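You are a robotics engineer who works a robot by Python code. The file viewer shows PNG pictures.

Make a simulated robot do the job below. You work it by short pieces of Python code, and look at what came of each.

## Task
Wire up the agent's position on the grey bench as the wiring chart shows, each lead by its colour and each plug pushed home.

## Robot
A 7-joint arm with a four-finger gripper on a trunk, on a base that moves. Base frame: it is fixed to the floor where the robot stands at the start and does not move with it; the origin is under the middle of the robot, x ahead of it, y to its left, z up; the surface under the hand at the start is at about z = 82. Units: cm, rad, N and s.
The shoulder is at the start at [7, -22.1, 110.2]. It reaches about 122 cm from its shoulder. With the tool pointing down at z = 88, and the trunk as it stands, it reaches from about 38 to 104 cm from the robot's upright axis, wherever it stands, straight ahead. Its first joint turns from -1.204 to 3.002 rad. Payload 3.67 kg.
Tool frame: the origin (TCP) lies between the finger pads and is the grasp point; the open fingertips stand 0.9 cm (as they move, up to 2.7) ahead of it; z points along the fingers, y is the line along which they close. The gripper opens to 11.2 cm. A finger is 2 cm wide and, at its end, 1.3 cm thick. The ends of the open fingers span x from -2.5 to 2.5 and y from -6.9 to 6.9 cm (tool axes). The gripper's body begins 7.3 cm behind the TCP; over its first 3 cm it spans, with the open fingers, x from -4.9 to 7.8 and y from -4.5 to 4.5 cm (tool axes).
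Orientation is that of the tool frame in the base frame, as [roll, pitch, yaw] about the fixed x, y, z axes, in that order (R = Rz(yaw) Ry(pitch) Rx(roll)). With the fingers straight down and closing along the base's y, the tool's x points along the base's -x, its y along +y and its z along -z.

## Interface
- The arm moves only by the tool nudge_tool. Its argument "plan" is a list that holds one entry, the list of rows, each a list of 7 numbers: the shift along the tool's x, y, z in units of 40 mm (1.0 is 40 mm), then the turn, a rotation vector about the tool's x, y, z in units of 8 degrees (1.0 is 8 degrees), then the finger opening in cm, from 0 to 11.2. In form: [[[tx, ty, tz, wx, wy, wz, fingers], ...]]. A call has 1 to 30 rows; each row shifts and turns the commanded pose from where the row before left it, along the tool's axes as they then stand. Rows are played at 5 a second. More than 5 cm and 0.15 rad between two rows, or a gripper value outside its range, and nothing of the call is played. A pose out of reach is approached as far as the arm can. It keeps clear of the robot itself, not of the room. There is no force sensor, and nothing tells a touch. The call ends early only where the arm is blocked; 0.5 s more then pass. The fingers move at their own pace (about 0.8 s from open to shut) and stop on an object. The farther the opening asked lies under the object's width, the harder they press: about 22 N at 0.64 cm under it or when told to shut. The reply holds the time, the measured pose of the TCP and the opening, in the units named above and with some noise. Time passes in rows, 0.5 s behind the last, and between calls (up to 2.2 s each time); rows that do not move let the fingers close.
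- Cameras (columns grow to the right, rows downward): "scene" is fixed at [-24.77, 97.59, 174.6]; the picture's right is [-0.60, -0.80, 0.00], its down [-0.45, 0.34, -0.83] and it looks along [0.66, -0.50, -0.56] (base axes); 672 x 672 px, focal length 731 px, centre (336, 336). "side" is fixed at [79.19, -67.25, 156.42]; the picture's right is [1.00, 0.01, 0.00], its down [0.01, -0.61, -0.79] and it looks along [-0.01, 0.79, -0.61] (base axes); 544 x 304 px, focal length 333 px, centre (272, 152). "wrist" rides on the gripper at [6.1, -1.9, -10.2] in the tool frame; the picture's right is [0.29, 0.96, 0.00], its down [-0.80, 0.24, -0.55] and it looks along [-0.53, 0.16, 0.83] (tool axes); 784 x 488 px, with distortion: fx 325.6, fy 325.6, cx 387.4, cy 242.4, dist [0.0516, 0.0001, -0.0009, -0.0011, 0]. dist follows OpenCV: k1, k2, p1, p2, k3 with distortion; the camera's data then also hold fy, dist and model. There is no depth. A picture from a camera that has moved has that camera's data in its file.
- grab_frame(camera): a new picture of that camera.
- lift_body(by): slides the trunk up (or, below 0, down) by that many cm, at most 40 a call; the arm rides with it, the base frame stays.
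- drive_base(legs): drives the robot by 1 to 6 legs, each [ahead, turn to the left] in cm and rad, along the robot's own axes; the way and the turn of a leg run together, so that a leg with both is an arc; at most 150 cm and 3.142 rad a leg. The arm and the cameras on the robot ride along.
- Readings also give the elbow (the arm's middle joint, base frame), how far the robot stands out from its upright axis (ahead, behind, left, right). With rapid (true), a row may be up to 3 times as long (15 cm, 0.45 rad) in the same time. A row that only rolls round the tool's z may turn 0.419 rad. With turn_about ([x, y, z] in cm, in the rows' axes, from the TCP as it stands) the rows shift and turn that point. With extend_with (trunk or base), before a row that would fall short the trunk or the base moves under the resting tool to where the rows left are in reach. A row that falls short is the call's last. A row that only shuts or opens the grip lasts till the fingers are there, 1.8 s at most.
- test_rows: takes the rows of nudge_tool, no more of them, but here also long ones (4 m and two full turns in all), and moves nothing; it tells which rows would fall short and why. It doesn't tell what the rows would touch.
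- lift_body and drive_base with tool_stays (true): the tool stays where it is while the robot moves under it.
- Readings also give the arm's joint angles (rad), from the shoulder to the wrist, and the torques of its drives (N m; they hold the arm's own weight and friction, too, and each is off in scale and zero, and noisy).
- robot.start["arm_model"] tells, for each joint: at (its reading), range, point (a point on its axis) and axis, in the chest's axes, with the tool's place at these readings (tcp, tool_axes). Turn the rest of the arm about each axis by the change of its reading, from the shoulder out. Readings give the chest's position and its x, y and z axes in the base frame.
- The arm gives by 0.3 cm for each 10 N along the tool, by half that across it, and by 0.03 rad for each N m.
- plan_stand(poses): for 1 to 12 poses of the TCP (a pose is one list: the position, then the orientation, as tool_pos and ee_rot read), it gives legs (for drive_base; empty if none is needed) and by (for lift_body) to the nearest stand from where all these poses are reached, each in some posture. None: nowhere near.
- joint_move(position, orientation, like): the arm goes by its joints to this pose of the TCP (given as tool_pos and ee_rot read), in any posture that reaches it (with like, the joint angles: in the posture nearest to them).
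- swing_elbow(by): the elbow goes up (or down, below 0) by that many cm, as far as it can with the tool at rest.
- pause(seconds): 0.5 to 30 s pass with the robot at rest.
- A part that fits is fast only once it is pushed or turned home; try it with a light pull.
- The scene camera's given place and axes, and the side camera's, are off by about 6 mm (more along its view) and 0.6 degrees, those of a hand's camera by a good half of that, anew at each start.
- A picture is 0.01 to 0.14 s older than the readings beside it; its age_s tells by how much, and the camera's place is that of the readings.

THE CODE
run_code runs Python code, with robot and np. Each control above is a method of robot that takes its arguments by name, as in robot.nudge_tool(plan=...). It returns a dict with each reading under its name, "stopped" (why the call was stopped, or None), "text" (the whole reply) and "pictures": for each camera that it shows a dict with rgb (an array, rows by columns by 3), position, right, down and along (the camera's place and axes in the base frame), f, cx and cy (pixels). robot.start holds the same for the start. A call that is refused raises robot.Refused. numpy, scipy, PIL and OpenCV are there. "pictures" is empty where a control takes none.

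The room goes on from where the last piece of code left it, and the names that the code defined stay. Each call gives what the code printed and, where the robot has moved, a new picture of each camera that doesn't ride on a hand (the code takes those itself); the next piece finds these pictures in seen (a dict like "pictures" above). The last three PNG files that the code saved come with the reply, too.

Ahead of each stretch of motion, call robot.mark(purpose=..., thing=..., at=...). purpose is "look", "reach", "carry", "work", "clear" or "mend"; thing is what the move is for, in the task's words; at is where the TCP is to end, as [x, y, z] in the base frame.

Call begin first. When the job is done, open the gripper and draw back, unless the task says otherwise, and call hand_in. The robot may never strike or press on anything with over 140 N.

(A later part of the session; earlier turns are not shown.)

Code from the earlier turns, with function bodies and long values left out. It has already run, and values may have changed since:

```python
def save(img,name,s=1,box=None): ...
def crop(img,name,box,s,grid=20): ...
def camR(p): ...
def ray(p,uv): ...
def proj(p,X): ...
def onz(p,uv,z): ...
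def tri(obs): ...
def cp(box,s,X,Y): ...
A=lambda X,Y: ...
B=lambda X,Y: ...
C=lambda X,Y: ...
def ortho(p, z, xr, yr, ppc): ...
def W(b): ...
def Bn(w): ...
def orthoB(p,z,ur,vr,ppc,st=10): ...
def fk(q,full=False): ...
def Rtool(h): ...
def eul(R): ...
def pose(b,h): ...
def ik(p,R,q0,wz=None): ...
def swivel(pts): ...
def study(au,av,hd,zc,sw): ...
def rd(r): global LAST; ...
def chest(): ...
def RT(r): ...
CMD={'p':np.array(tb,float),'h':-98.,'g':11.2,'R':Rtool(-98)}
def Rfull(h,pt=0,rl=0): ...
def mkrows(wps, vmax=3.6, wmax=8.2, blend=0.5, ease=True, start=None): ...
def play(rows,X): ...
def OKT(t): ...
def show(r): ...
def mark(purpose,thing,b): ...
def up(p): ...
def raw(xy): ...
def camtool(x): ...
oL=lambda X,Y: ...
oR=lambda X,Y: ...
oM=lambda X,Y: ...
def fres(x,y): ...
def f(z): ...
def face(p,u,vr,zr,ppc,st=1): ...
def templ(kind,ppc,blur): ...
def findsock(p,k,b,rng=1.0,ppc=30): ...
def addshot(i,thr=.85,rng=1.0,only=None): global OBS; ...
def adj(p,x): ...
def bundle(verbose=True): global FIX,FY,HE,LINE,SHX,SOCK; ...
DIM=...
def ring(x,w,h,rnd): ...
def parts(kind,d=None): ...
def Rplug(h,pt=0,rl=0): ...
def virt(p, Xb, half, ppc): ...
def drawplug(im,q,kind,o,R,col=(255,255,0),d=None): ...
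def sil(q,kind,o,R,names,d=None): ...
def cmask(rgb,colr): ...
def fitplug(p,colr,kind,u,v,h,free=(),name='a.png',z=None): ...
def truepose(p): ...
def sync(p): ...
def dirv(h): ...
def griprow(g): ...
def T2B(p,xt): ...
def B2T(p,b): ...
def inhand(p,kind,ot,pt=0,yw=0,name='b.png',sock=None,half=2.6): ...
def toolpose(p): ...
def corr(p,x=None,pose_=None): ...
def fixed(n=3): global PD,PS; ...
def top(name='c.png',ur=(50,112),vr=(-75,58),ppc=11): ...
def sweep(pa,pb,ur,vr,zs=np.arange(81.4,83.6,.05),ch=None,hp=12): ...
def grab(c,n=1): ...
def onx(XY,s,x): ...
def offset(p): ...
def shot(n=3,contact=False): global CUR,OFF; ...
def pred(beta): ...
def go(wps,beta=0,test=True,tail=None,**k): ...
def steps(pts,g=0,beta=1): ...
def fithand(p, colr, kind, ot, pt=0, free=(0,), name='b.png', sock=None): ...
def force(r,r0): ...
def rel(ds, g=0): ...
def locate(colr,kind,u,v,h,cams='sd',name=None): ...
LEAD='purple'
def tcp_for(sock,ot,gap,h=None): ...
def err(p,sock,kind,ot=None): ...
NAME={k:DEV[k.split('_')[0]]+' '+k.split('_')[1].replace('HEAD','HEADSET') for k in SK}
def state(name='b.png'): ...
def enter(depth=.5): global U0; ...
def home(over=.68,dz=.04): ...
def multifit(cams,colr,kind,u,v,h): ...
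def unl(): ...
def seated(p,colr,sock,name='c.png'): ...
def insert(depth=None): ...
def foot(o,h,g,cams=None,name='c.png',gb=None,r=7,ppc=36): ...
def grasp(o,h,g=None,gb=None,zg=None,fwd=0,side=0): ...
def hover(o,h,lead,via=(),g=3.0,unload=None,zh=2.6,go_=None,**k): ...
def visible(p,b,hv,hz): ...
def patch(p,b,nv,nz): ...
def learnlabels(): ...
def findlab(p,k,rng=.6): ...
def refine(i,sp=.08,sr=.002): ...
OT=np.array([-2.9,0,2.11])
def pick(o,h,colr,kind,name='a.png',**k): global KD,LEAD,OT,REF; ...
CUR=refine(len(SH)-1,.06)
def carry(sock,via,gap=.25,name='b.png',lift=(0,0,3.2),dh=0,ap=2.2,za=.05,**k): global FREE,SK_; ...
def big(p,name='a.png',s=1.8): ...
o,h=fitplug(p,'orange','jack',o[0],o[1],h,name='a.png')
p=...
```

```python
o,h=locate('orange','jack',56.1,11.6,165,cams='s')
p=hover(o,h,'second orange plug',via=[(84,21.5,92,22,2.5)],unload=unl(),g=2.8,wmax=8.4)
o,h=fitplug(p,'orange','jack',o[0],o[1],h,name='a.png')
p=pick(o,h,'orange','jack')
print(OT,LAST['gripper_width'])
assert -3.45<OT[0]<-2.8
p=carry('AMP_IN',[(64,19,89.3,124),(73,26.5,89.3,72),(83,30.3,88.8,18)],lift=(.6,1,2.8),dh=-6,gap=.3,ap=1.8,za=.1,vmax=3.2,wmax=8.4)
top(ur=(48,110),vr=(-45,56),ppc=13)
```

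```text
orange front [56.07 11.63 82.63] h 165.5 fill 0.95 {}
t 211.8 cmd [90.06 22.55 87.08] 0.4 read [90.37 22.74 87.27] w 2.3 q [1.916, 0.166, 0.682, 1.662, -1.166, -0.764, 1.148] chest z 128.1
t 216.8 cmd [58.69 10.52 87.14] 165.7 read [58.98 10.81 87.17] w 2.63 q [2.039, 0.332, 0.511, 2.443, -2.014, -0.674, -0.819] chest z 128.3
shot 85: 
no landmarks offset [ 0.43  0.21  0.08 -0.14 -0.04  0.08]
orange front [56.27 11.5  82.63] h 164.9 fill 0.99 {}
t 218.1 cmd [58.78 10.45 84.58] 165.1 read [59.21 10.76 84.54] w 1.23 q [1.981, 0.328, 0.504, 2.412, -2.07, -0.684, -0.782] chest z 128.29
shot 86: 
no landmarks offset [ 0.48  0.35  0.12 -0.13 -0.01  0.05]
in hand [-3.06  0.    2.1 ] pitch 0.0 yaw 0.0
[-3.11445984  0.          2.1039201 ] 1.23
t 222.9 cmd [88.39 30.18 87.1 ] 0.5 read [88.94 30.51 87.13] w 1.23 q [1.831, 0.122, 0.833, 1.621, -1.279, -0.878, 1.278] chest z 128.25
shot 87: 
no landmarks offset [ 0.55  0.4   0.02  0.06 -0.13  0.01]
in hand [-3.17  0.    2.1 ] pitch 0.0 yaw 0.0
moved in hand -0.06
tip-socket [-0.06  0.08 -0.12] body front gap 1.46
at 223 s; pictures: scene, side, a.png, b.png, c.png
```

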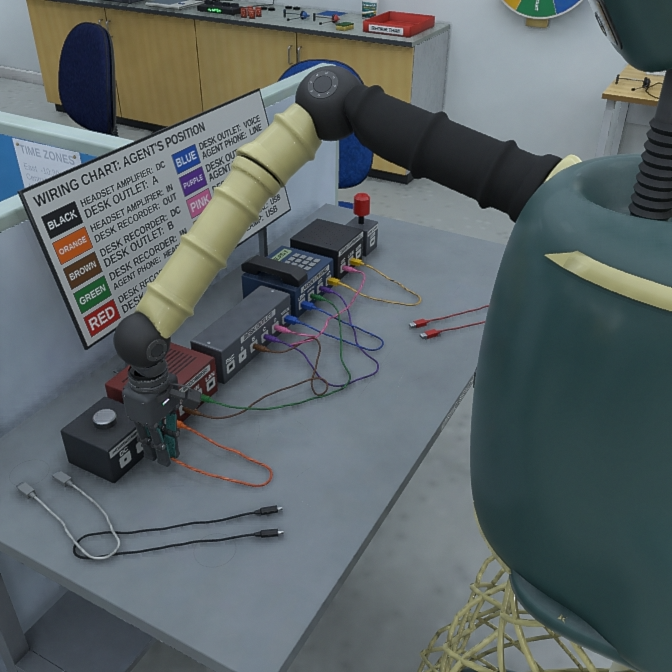

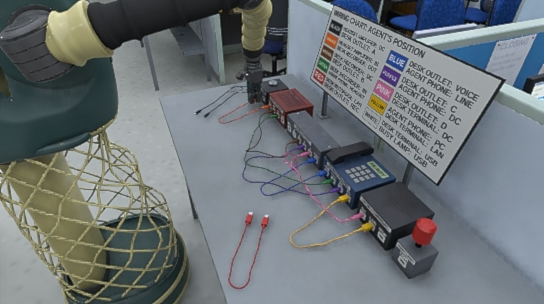

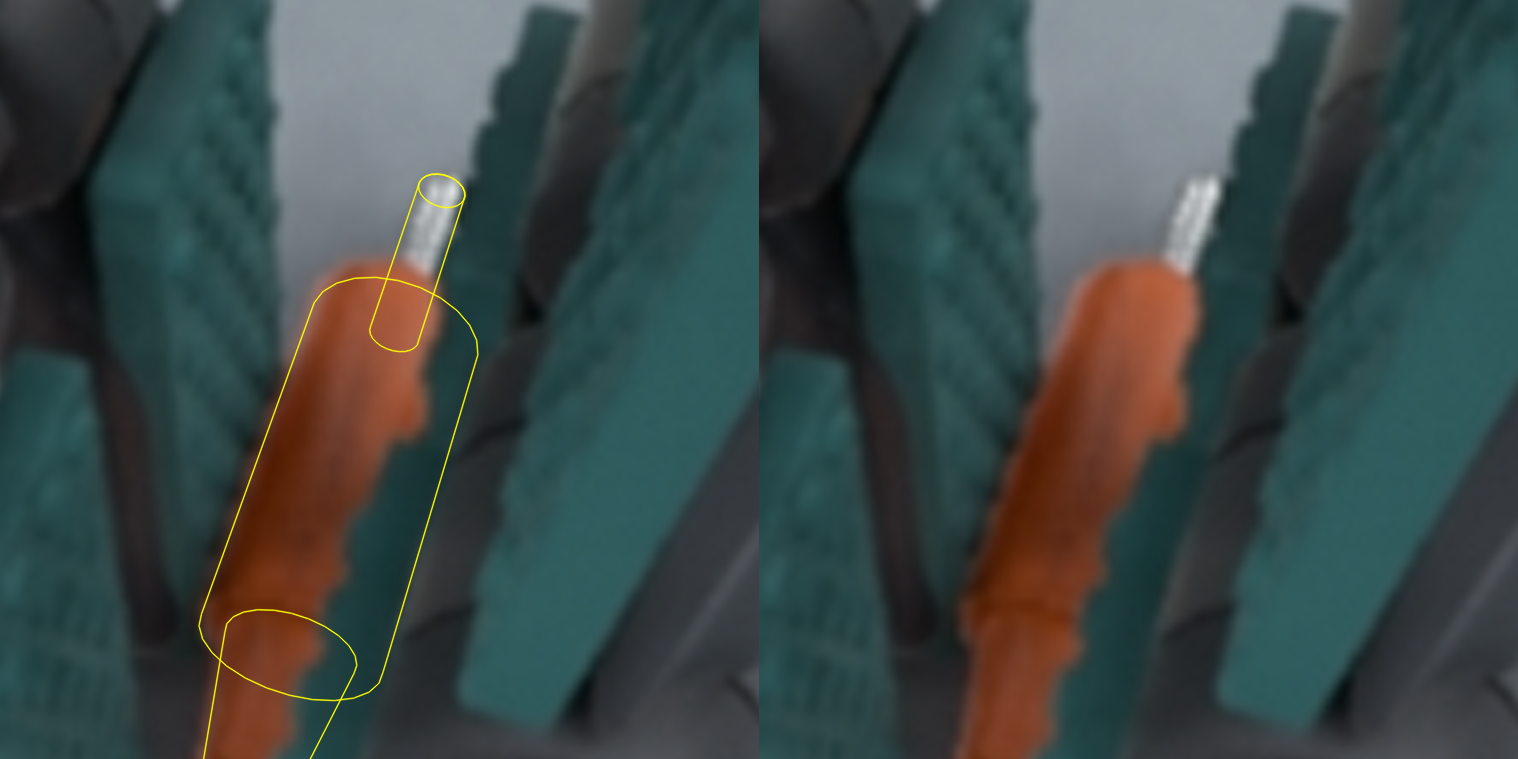

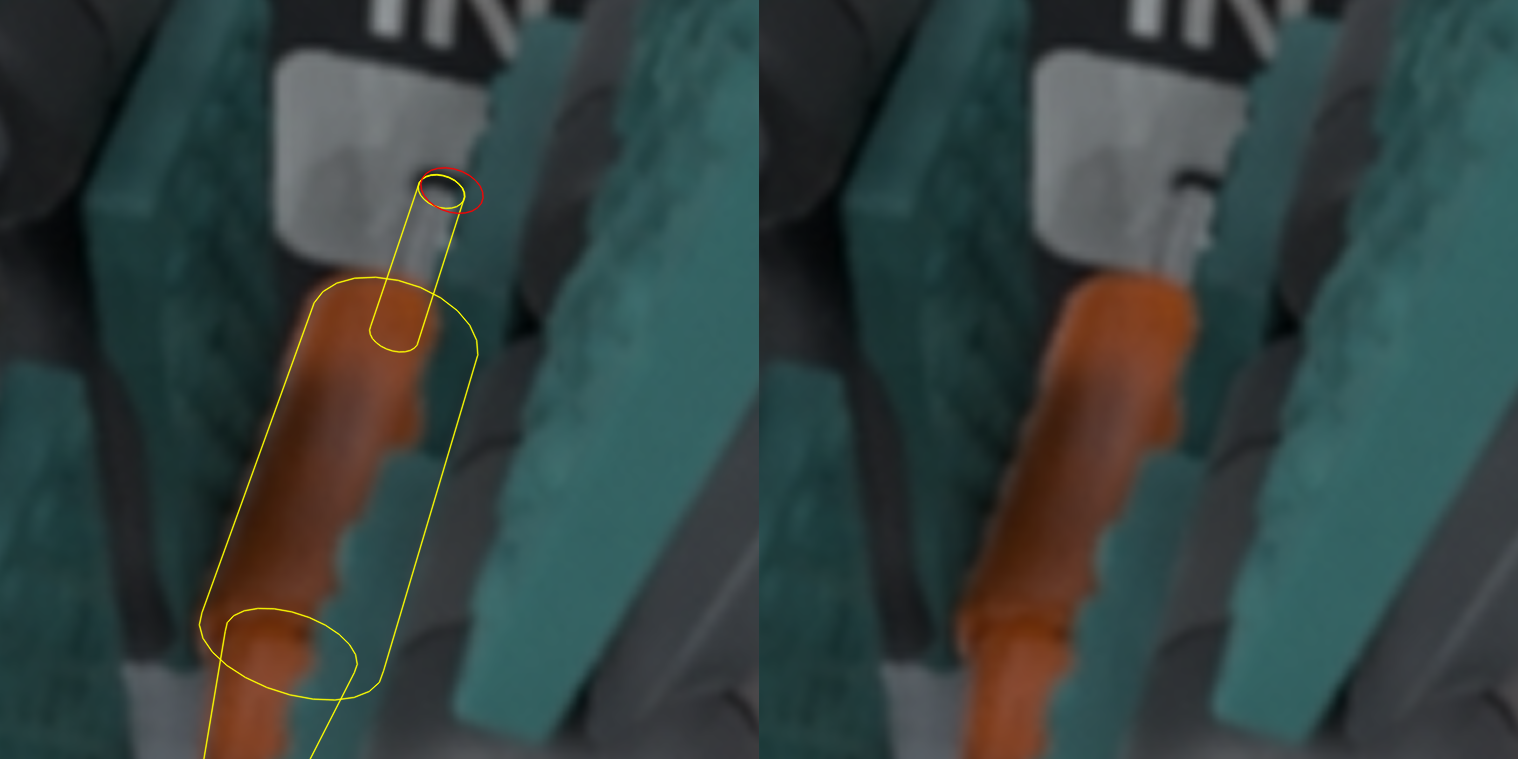

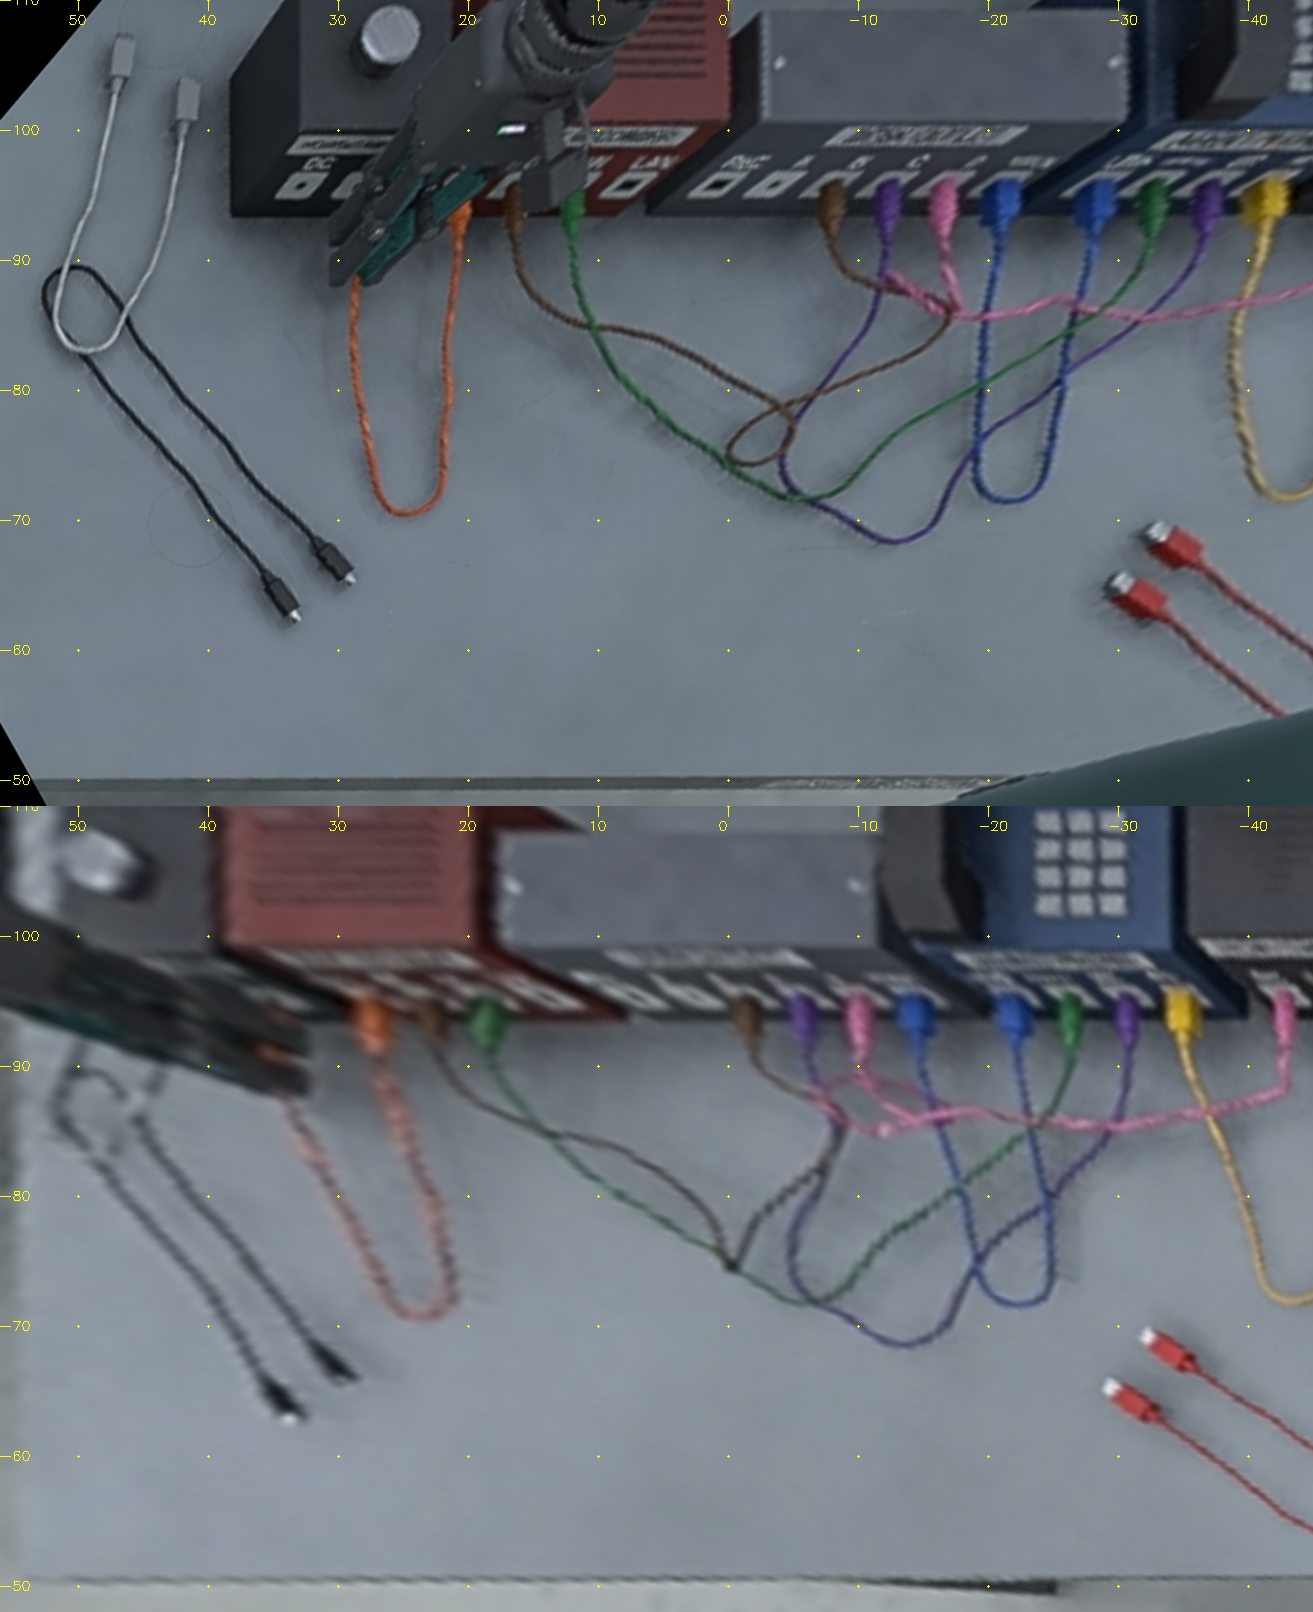

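```python
def enter(depth=.5,e=None):
    global U0
    e=err(CUR,SK_,KD) if e is None else np.array(e,float);U0=CMD['p'][0]-e[0]+DIM[KD]['nl']
    mark('work','push the '+LEAD+' plug home in '+NAME[SK_],tcp_for(SK_,OT,0))
    a=max(0,min(.1,-e[0]-.1));rest=depth-e[0]-a
    rel([(a,-e[1],-e[2]),(rest*.25,0,0),(rest*.35,0,0),(rest*.4,0,0)]);return state('a.png')
def insert(depth=None,e=None):
    g,s,d=enter(depth or {'rj':.6,'usb':.6,'jack':.7}.get(KD,.5),e)
    if g<DIM[KD]['nl']-.17 and abs(s)<.15 and LAST['gripper_width']>DIM[KD]['w']-.2: return home()
    print('NOT ENTERED?')
insert(e=(-.12,.03,-.07))
```

```text
t 224.2 cmd [89.21 30.15 87.17] 0.5 read [89.6  30.42 87.24] w 1.23 q [1.827, 0.12, 0.834, 1.599, -1.262, -0.888, 1.258] chest z 128.18
shot 88: 
no landmarks offset [ 0.39  0.31  0.11 -0.2   0.11  0.33]
in hand [-3.15  0.    2.1 ] pitch 0.0 yaw 0.0
   => gap 0.77  side -0.08  up 0.02  slip -0.04  w 1.23 F [ 4.5  1.4 -0.1]
t 225.4 cmd [90.59 30.15 87.21] 0.5 read [90.28 30.38 87.29] w 1.23 q [1.817, 0.119, 0.84, 1.569, -1.236, -0.904, 1.22] chest z 128.34
shot 89: 
no landmarks offset [-0.28  0.33  0.07 -0.14  0.94  0.32]
in hand [-3.07  0.    2.1 ] pitch 0.0 yaw 0.0
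   => gap 0.18  side -0.06  up -0.02  slip 0.04  w 1.23 F [26.6  3.  -7.4]
at 225 s; pictures: scene, side, a.png, b.png
```

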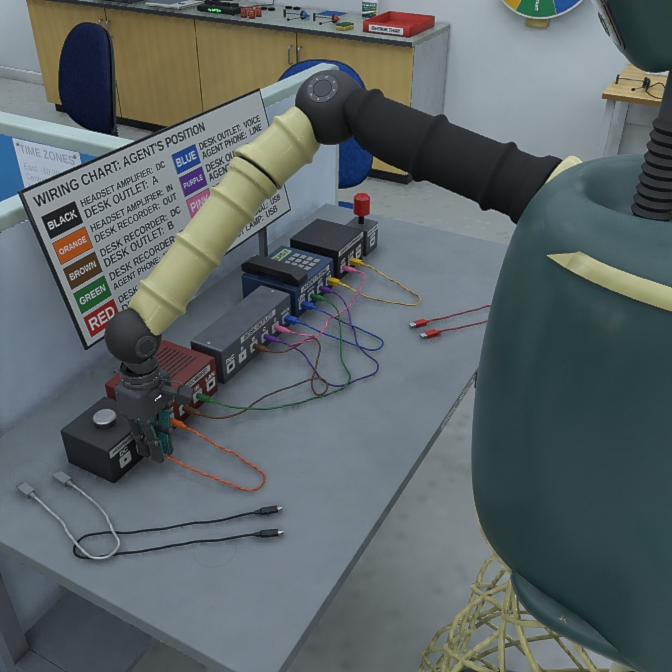

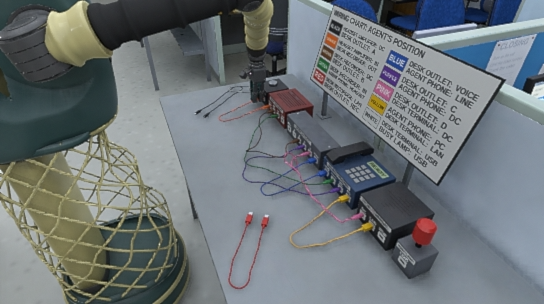

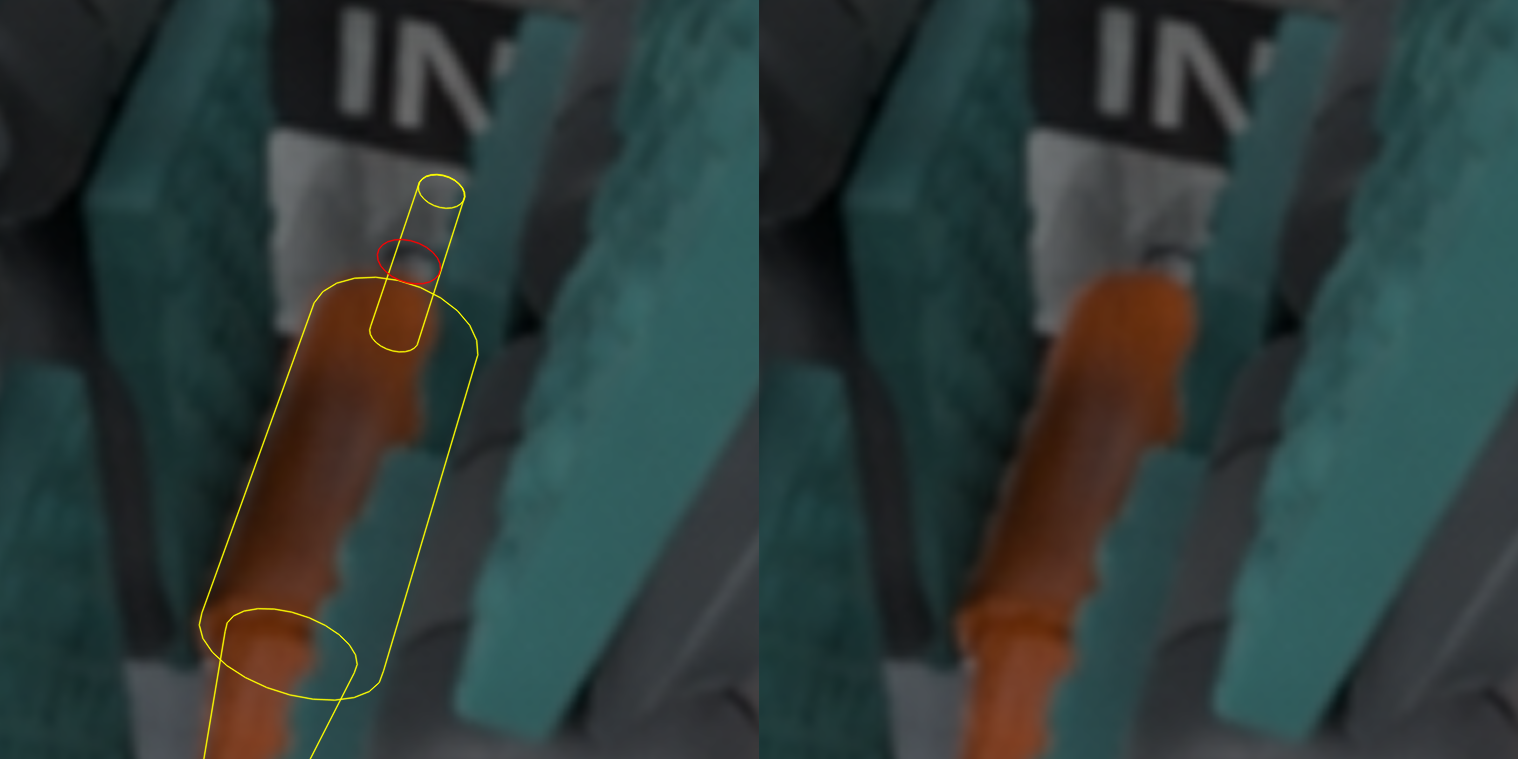

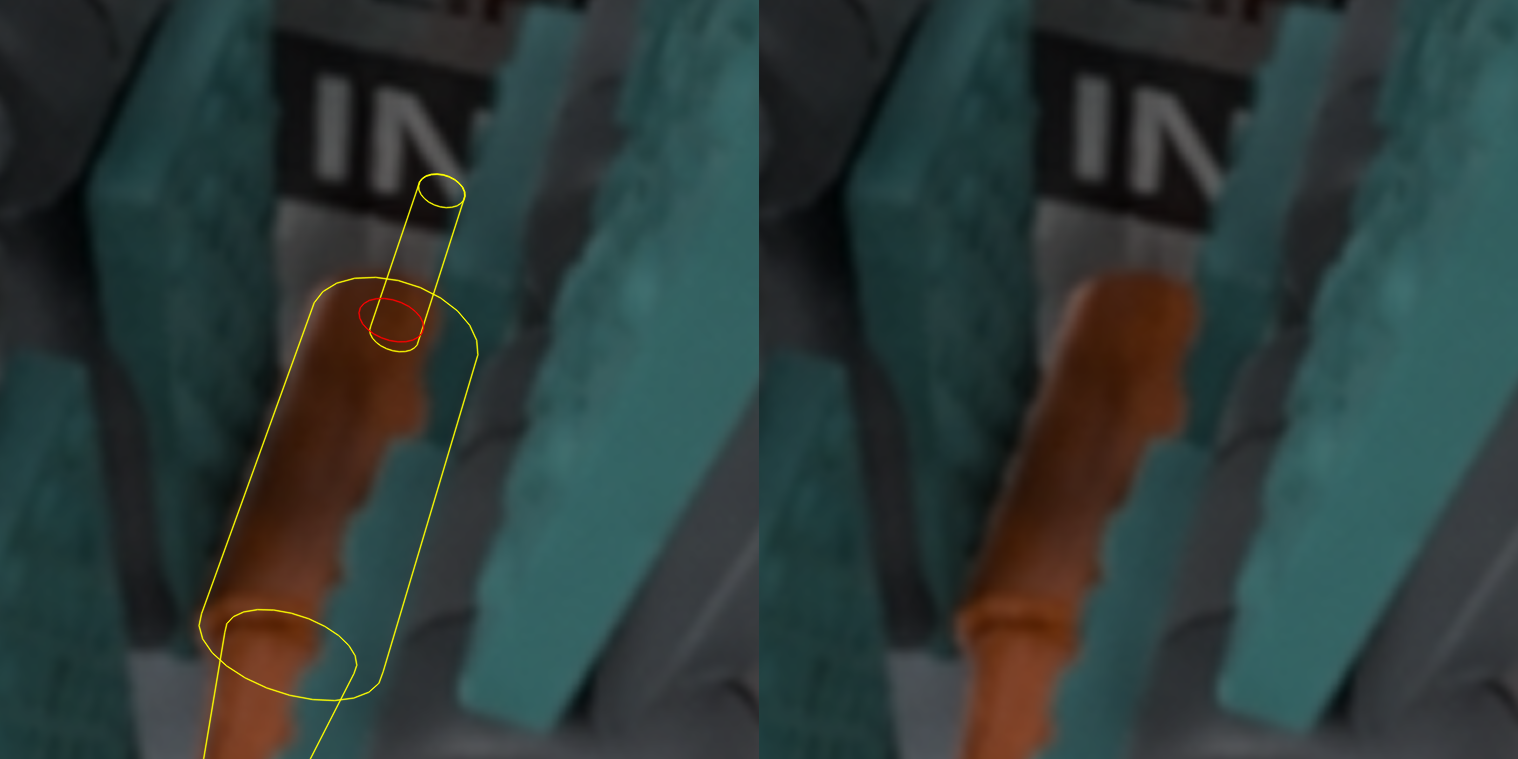

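```python
oB1,hB1=locate('black','dc',63.5,34,212,cams='s',name='1.png')
oB2,hB2=locate('black','dc',66.5,29.8,217,cams='s',name='2.png')
print([ (j.get('range'),) for j in robot.start['arm_model']['joints']] if 'joints' in robot.start['arm_model'] else robot.start['arm_model'])
def tst(wps,vmax=5,wmax=14):
    rows,X=mkrows(wps,vmax=vmax,wmax=wmax);print(len(rows),robot.test_rows(plan=[rows])['text'])
for H in(hB1,hB1-360):
    t=oB1-3*dirv(H);tst([(88,30,91,0,2.5),(t[0],t[1],89,H,2.5),(t[0],t[1],84.7,H,2.5)])
```

```text
black front [62.92 33.8  82.63] h 216.2 fill 0.99 {}
black front [65.74 29.69 82.63] h 223.5 fill 1.0 {}
{'at': [2.11866, 0.01239, 1.64637, 1.75266, 2.12319, 1.54619, -1.38614], 'range': [[-1.15192, 2.96706], [-0.40143, 2.56563], [-2.56563, 2.56563], [0.03491, 2.51327], [-2.86234, 2.86234], [-2.00713, 2.00713], [-3.00197, 3.00197]], 'point': [[6.98, -13.61, 0.01], [6.98, -22.14, 0.01], [20.3, -22.33, 8.14], [51.26, -19.14, 27.36], [51.5, -3.43, 28.9], [45.54, 28.66, 28.1], [45.55, 28.66, 22.6]], 'axis': [[0.0, -1.0, 0.0001], [0.521, -0.0001, -0.8536], [0.8535, -0.0124, 0.5209], [-0.5203, -0.0754, 0.8507], [-0.1826, 0.9829, -0.0246], [-0.9832, -0.1827, -0.0007], [0.0007, 0.0002, -1.0]], 'slides': [False, False, False, False, False, False, False], 'tcp': [45.56, 28.66, 5.95], 'tool_axes': [[-1.0, 0.0009, -0.0007], [0.0009, 1.0, 0.0002], [0.0007, 0.0002, -1.0]]}
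19 every row is in reach
13 would fall short: row 9, 10, 11, 12, 13 (row 9: the arm would meet the robot's body; short by 0.9 cm and 0.105 rad; another posture of the arm reaches the last pose; with extend_with the robot looks for a place from which the rows are in reach)
at 225 s; pictures: scene, side, s1.png, s2.png
```

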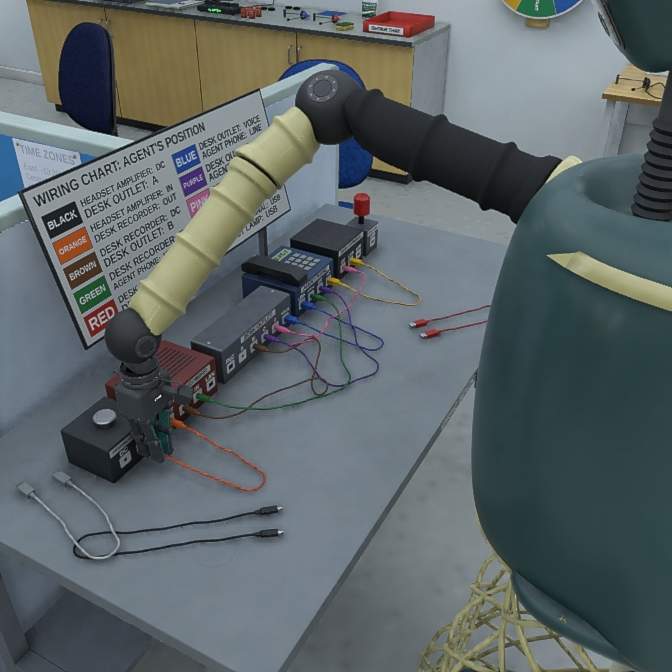

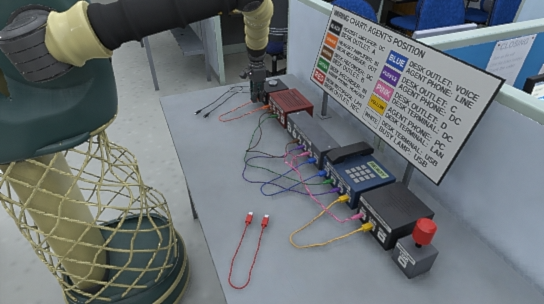

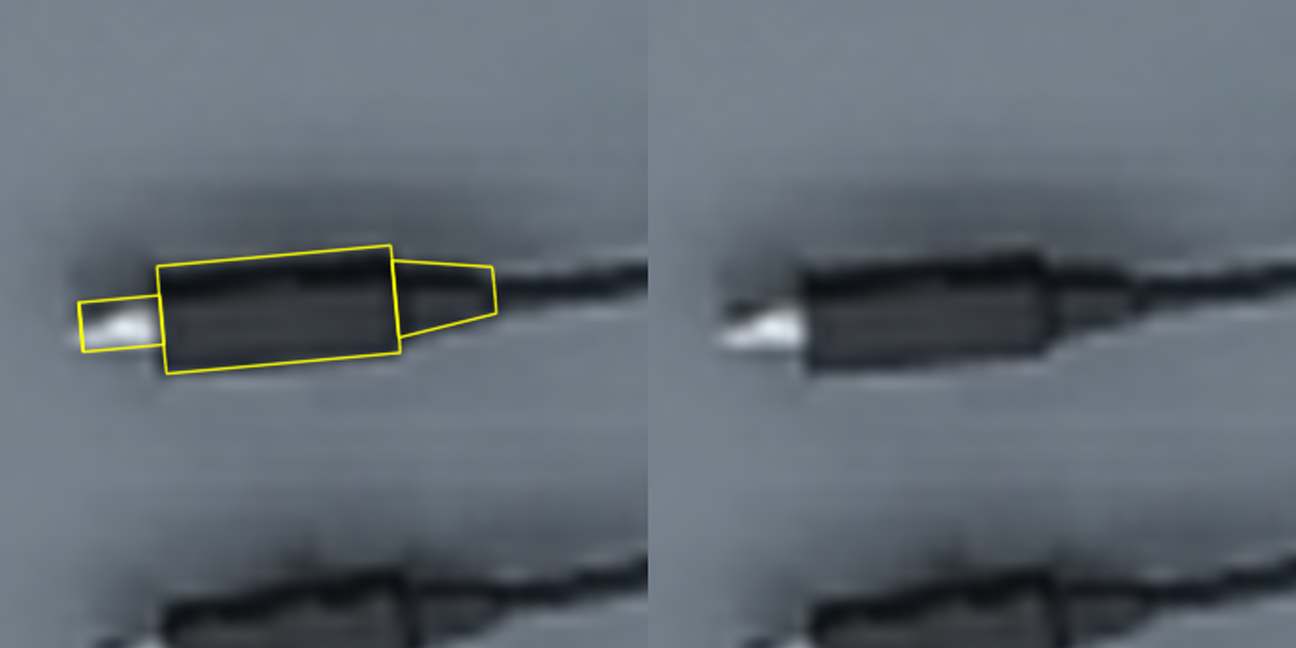

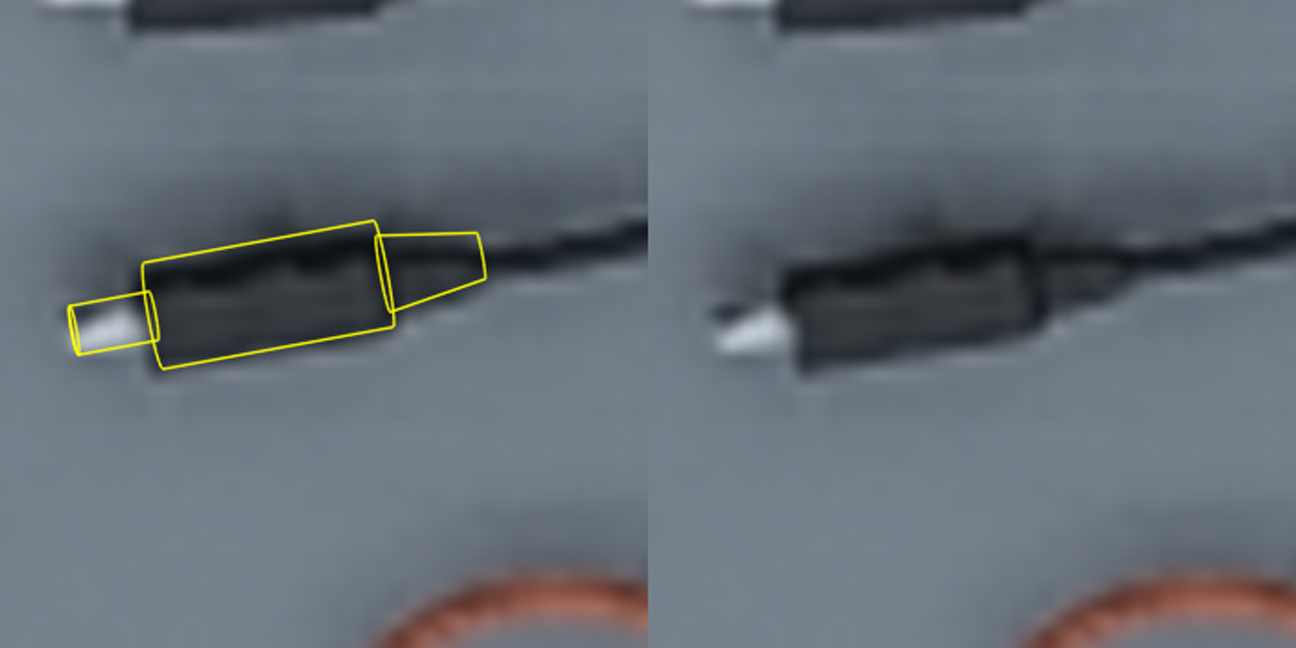

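```python
o,h=locate('red','rj',68.8,-33,55)
oRB,hRB=locate('red','rj',64.8,-30.3,55)
p=hover(o,h,'red plug',via=[(84.5,25,93,6,2.6),(70,-24,92.5,48,3.1)],unload=unl(),g=3.1,wmax=8.4,vmax=4.2)
o,h=fitplug(p,'red','rj',o[0],o[1],h,name='a.png')
foot(o,h,3.1,cams=[CUR],r=7,ppc=50);big(p,'b.png')
```

```text
red front [ 68.58 -33.15  82.6 ] h 51.5 fill 0.75 {}
red front [ 68.55 -33.32  82.6 ] h 56.0 fill 0.88 {}
red front [ 64.65 -30.36  82.6 ] h 51.8 fill 0.78 {}
red front [ 64.65 -30.52  82.6 ] h 56.7 fill 0.86 {}
t 226.6 cmd [89.97 30.15 87.21] 0.5 read [90.48 30.56 87.16] w 2.33 q [1.82, 0.119, 0.834, 1.576, -1.246, -0.89, 1.232] chest z 128.09
t 232.1 cmd [ 66.42 -36.    87.15] 53.9 read [ 66.37 -35.8   87.22] w 3.09 q [2.702, 1.203, -0.241, 2.051, -1.564, -0.801, -0.433] chest z 128.03
shot 90: 
no landmarks offset [ 0.04  0.15  0.13  0.01 -0.04 -0.  ]
red front [ 68.51 -33.26  82.6 ] h 54.5 fill 0.96 {}
at 232 s; pictures: scene, side, a.png, c.png, b.png
```

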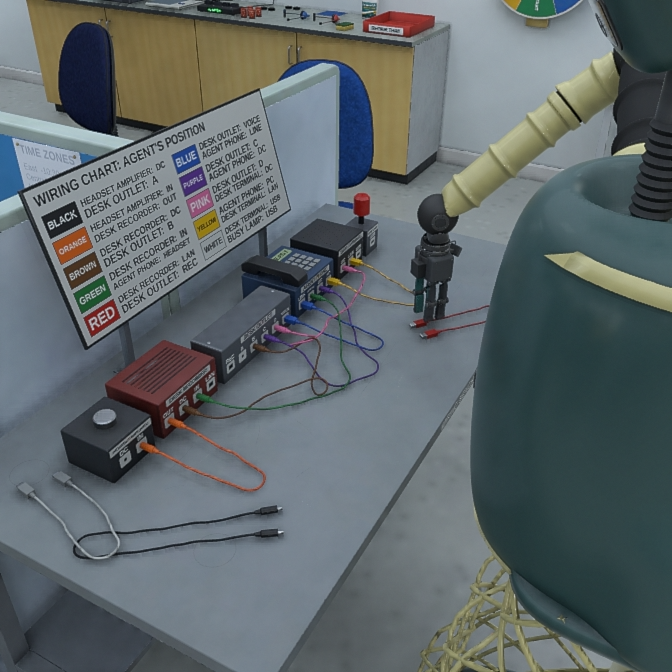

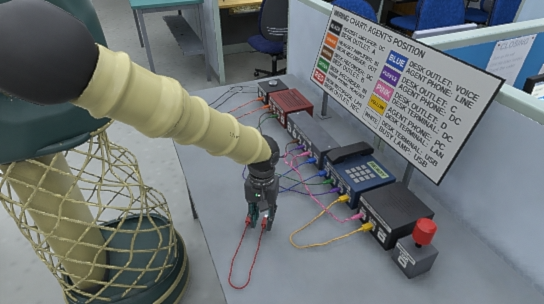

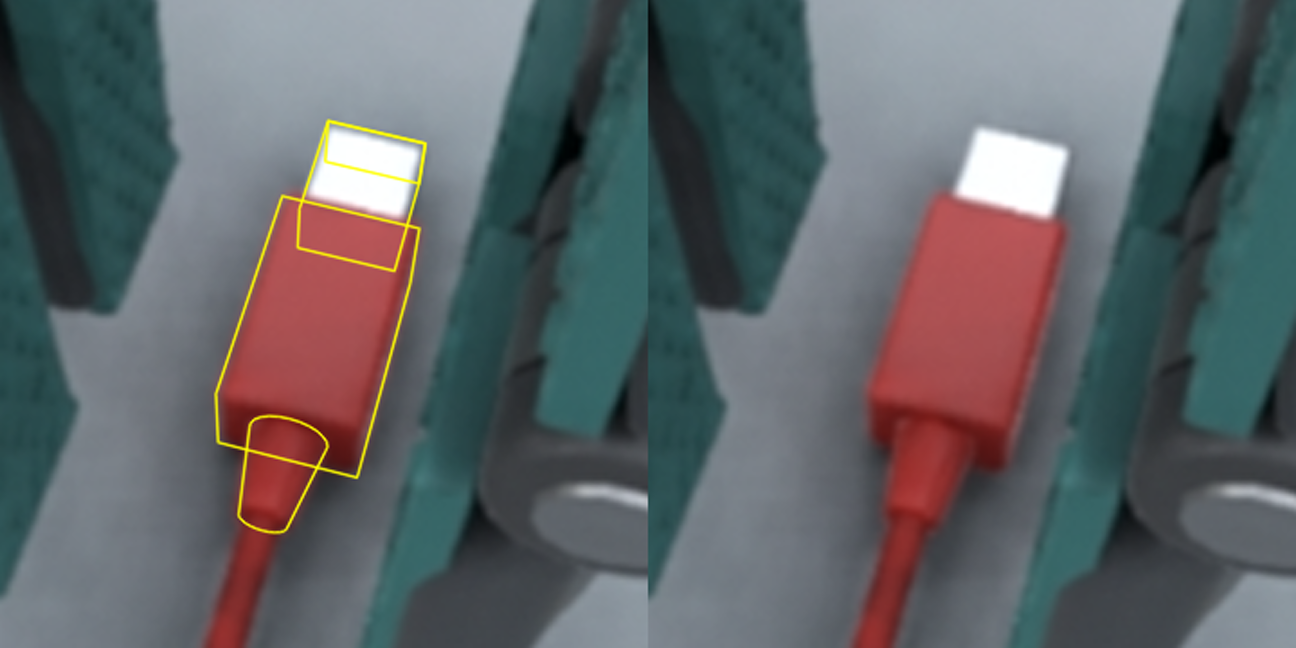

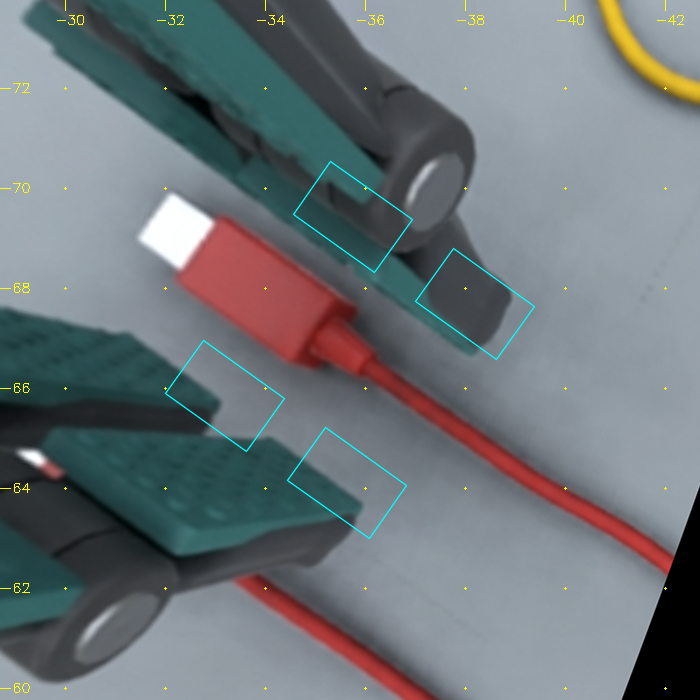

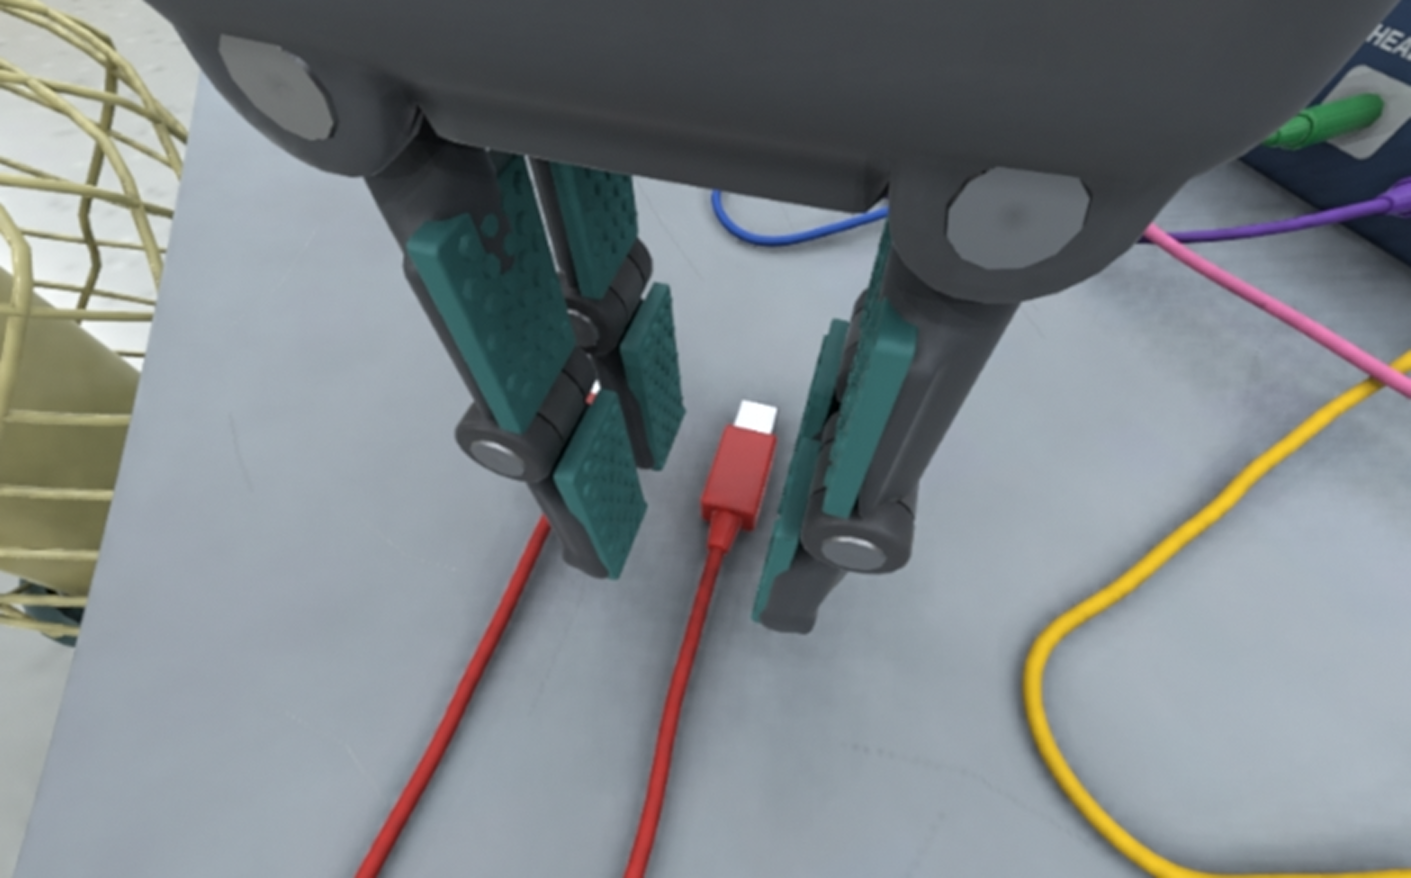

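```python
p=pick(o,h,'red','rj',gb=3.1)
print(OT,LAST['gripper_width'])
assert -3.5<OT[0]<-2.8
p=carry('OUT_REC',[(76,-27,90.6,52),(82.5,-12,91.8,42),(86,1.5,91,10)],lift=(1.2,1.2,3),dh=0,gap=.35,ap=1.4,za=.15,vmax=3.0,wmax=8)
top(ur=(48,100),vr=(-55,30),ppc=15)
```

```text
t 234.3 cmd [ 66.55 -36.    84.55] 54.6 read [ 66.73 -35.86  84.58] w 1.61 q [2.601, 1.229, -0.166, 2.028, -1.607, -0.792, -0.417] chest z 128.06
shot 91: 
no landmarks offset [ 0.21  0.19  0.1  -0.08 -0.03  0.01]
in hand [-3.1  0.   2.1] pitch 0.0 yaw 0.0
[-3.15279297  0.          2.09890027] 1.61
t 238.8 cmd [88.44  3.28 87.09] 0.5 read [88.84  3.49 87.17] w 1.61 q [2.019, 0.412, 0.494, 1.81, -1.203, -0.668, 0.963] chest z 128.2
shot 92: 
no landmarks offset [ 0.42  0.39  0.14  0.05  0.23 -0.24]
in hand [-3.17  0.    2.1 ] pitch 0.0 yaw 0.0
moved in hand -0.02
tip-socket [-0.27  0.1  -0.03] body front gap 1.57
at 239 s; pictures: scene, side, a.png, b.png, c.png
```

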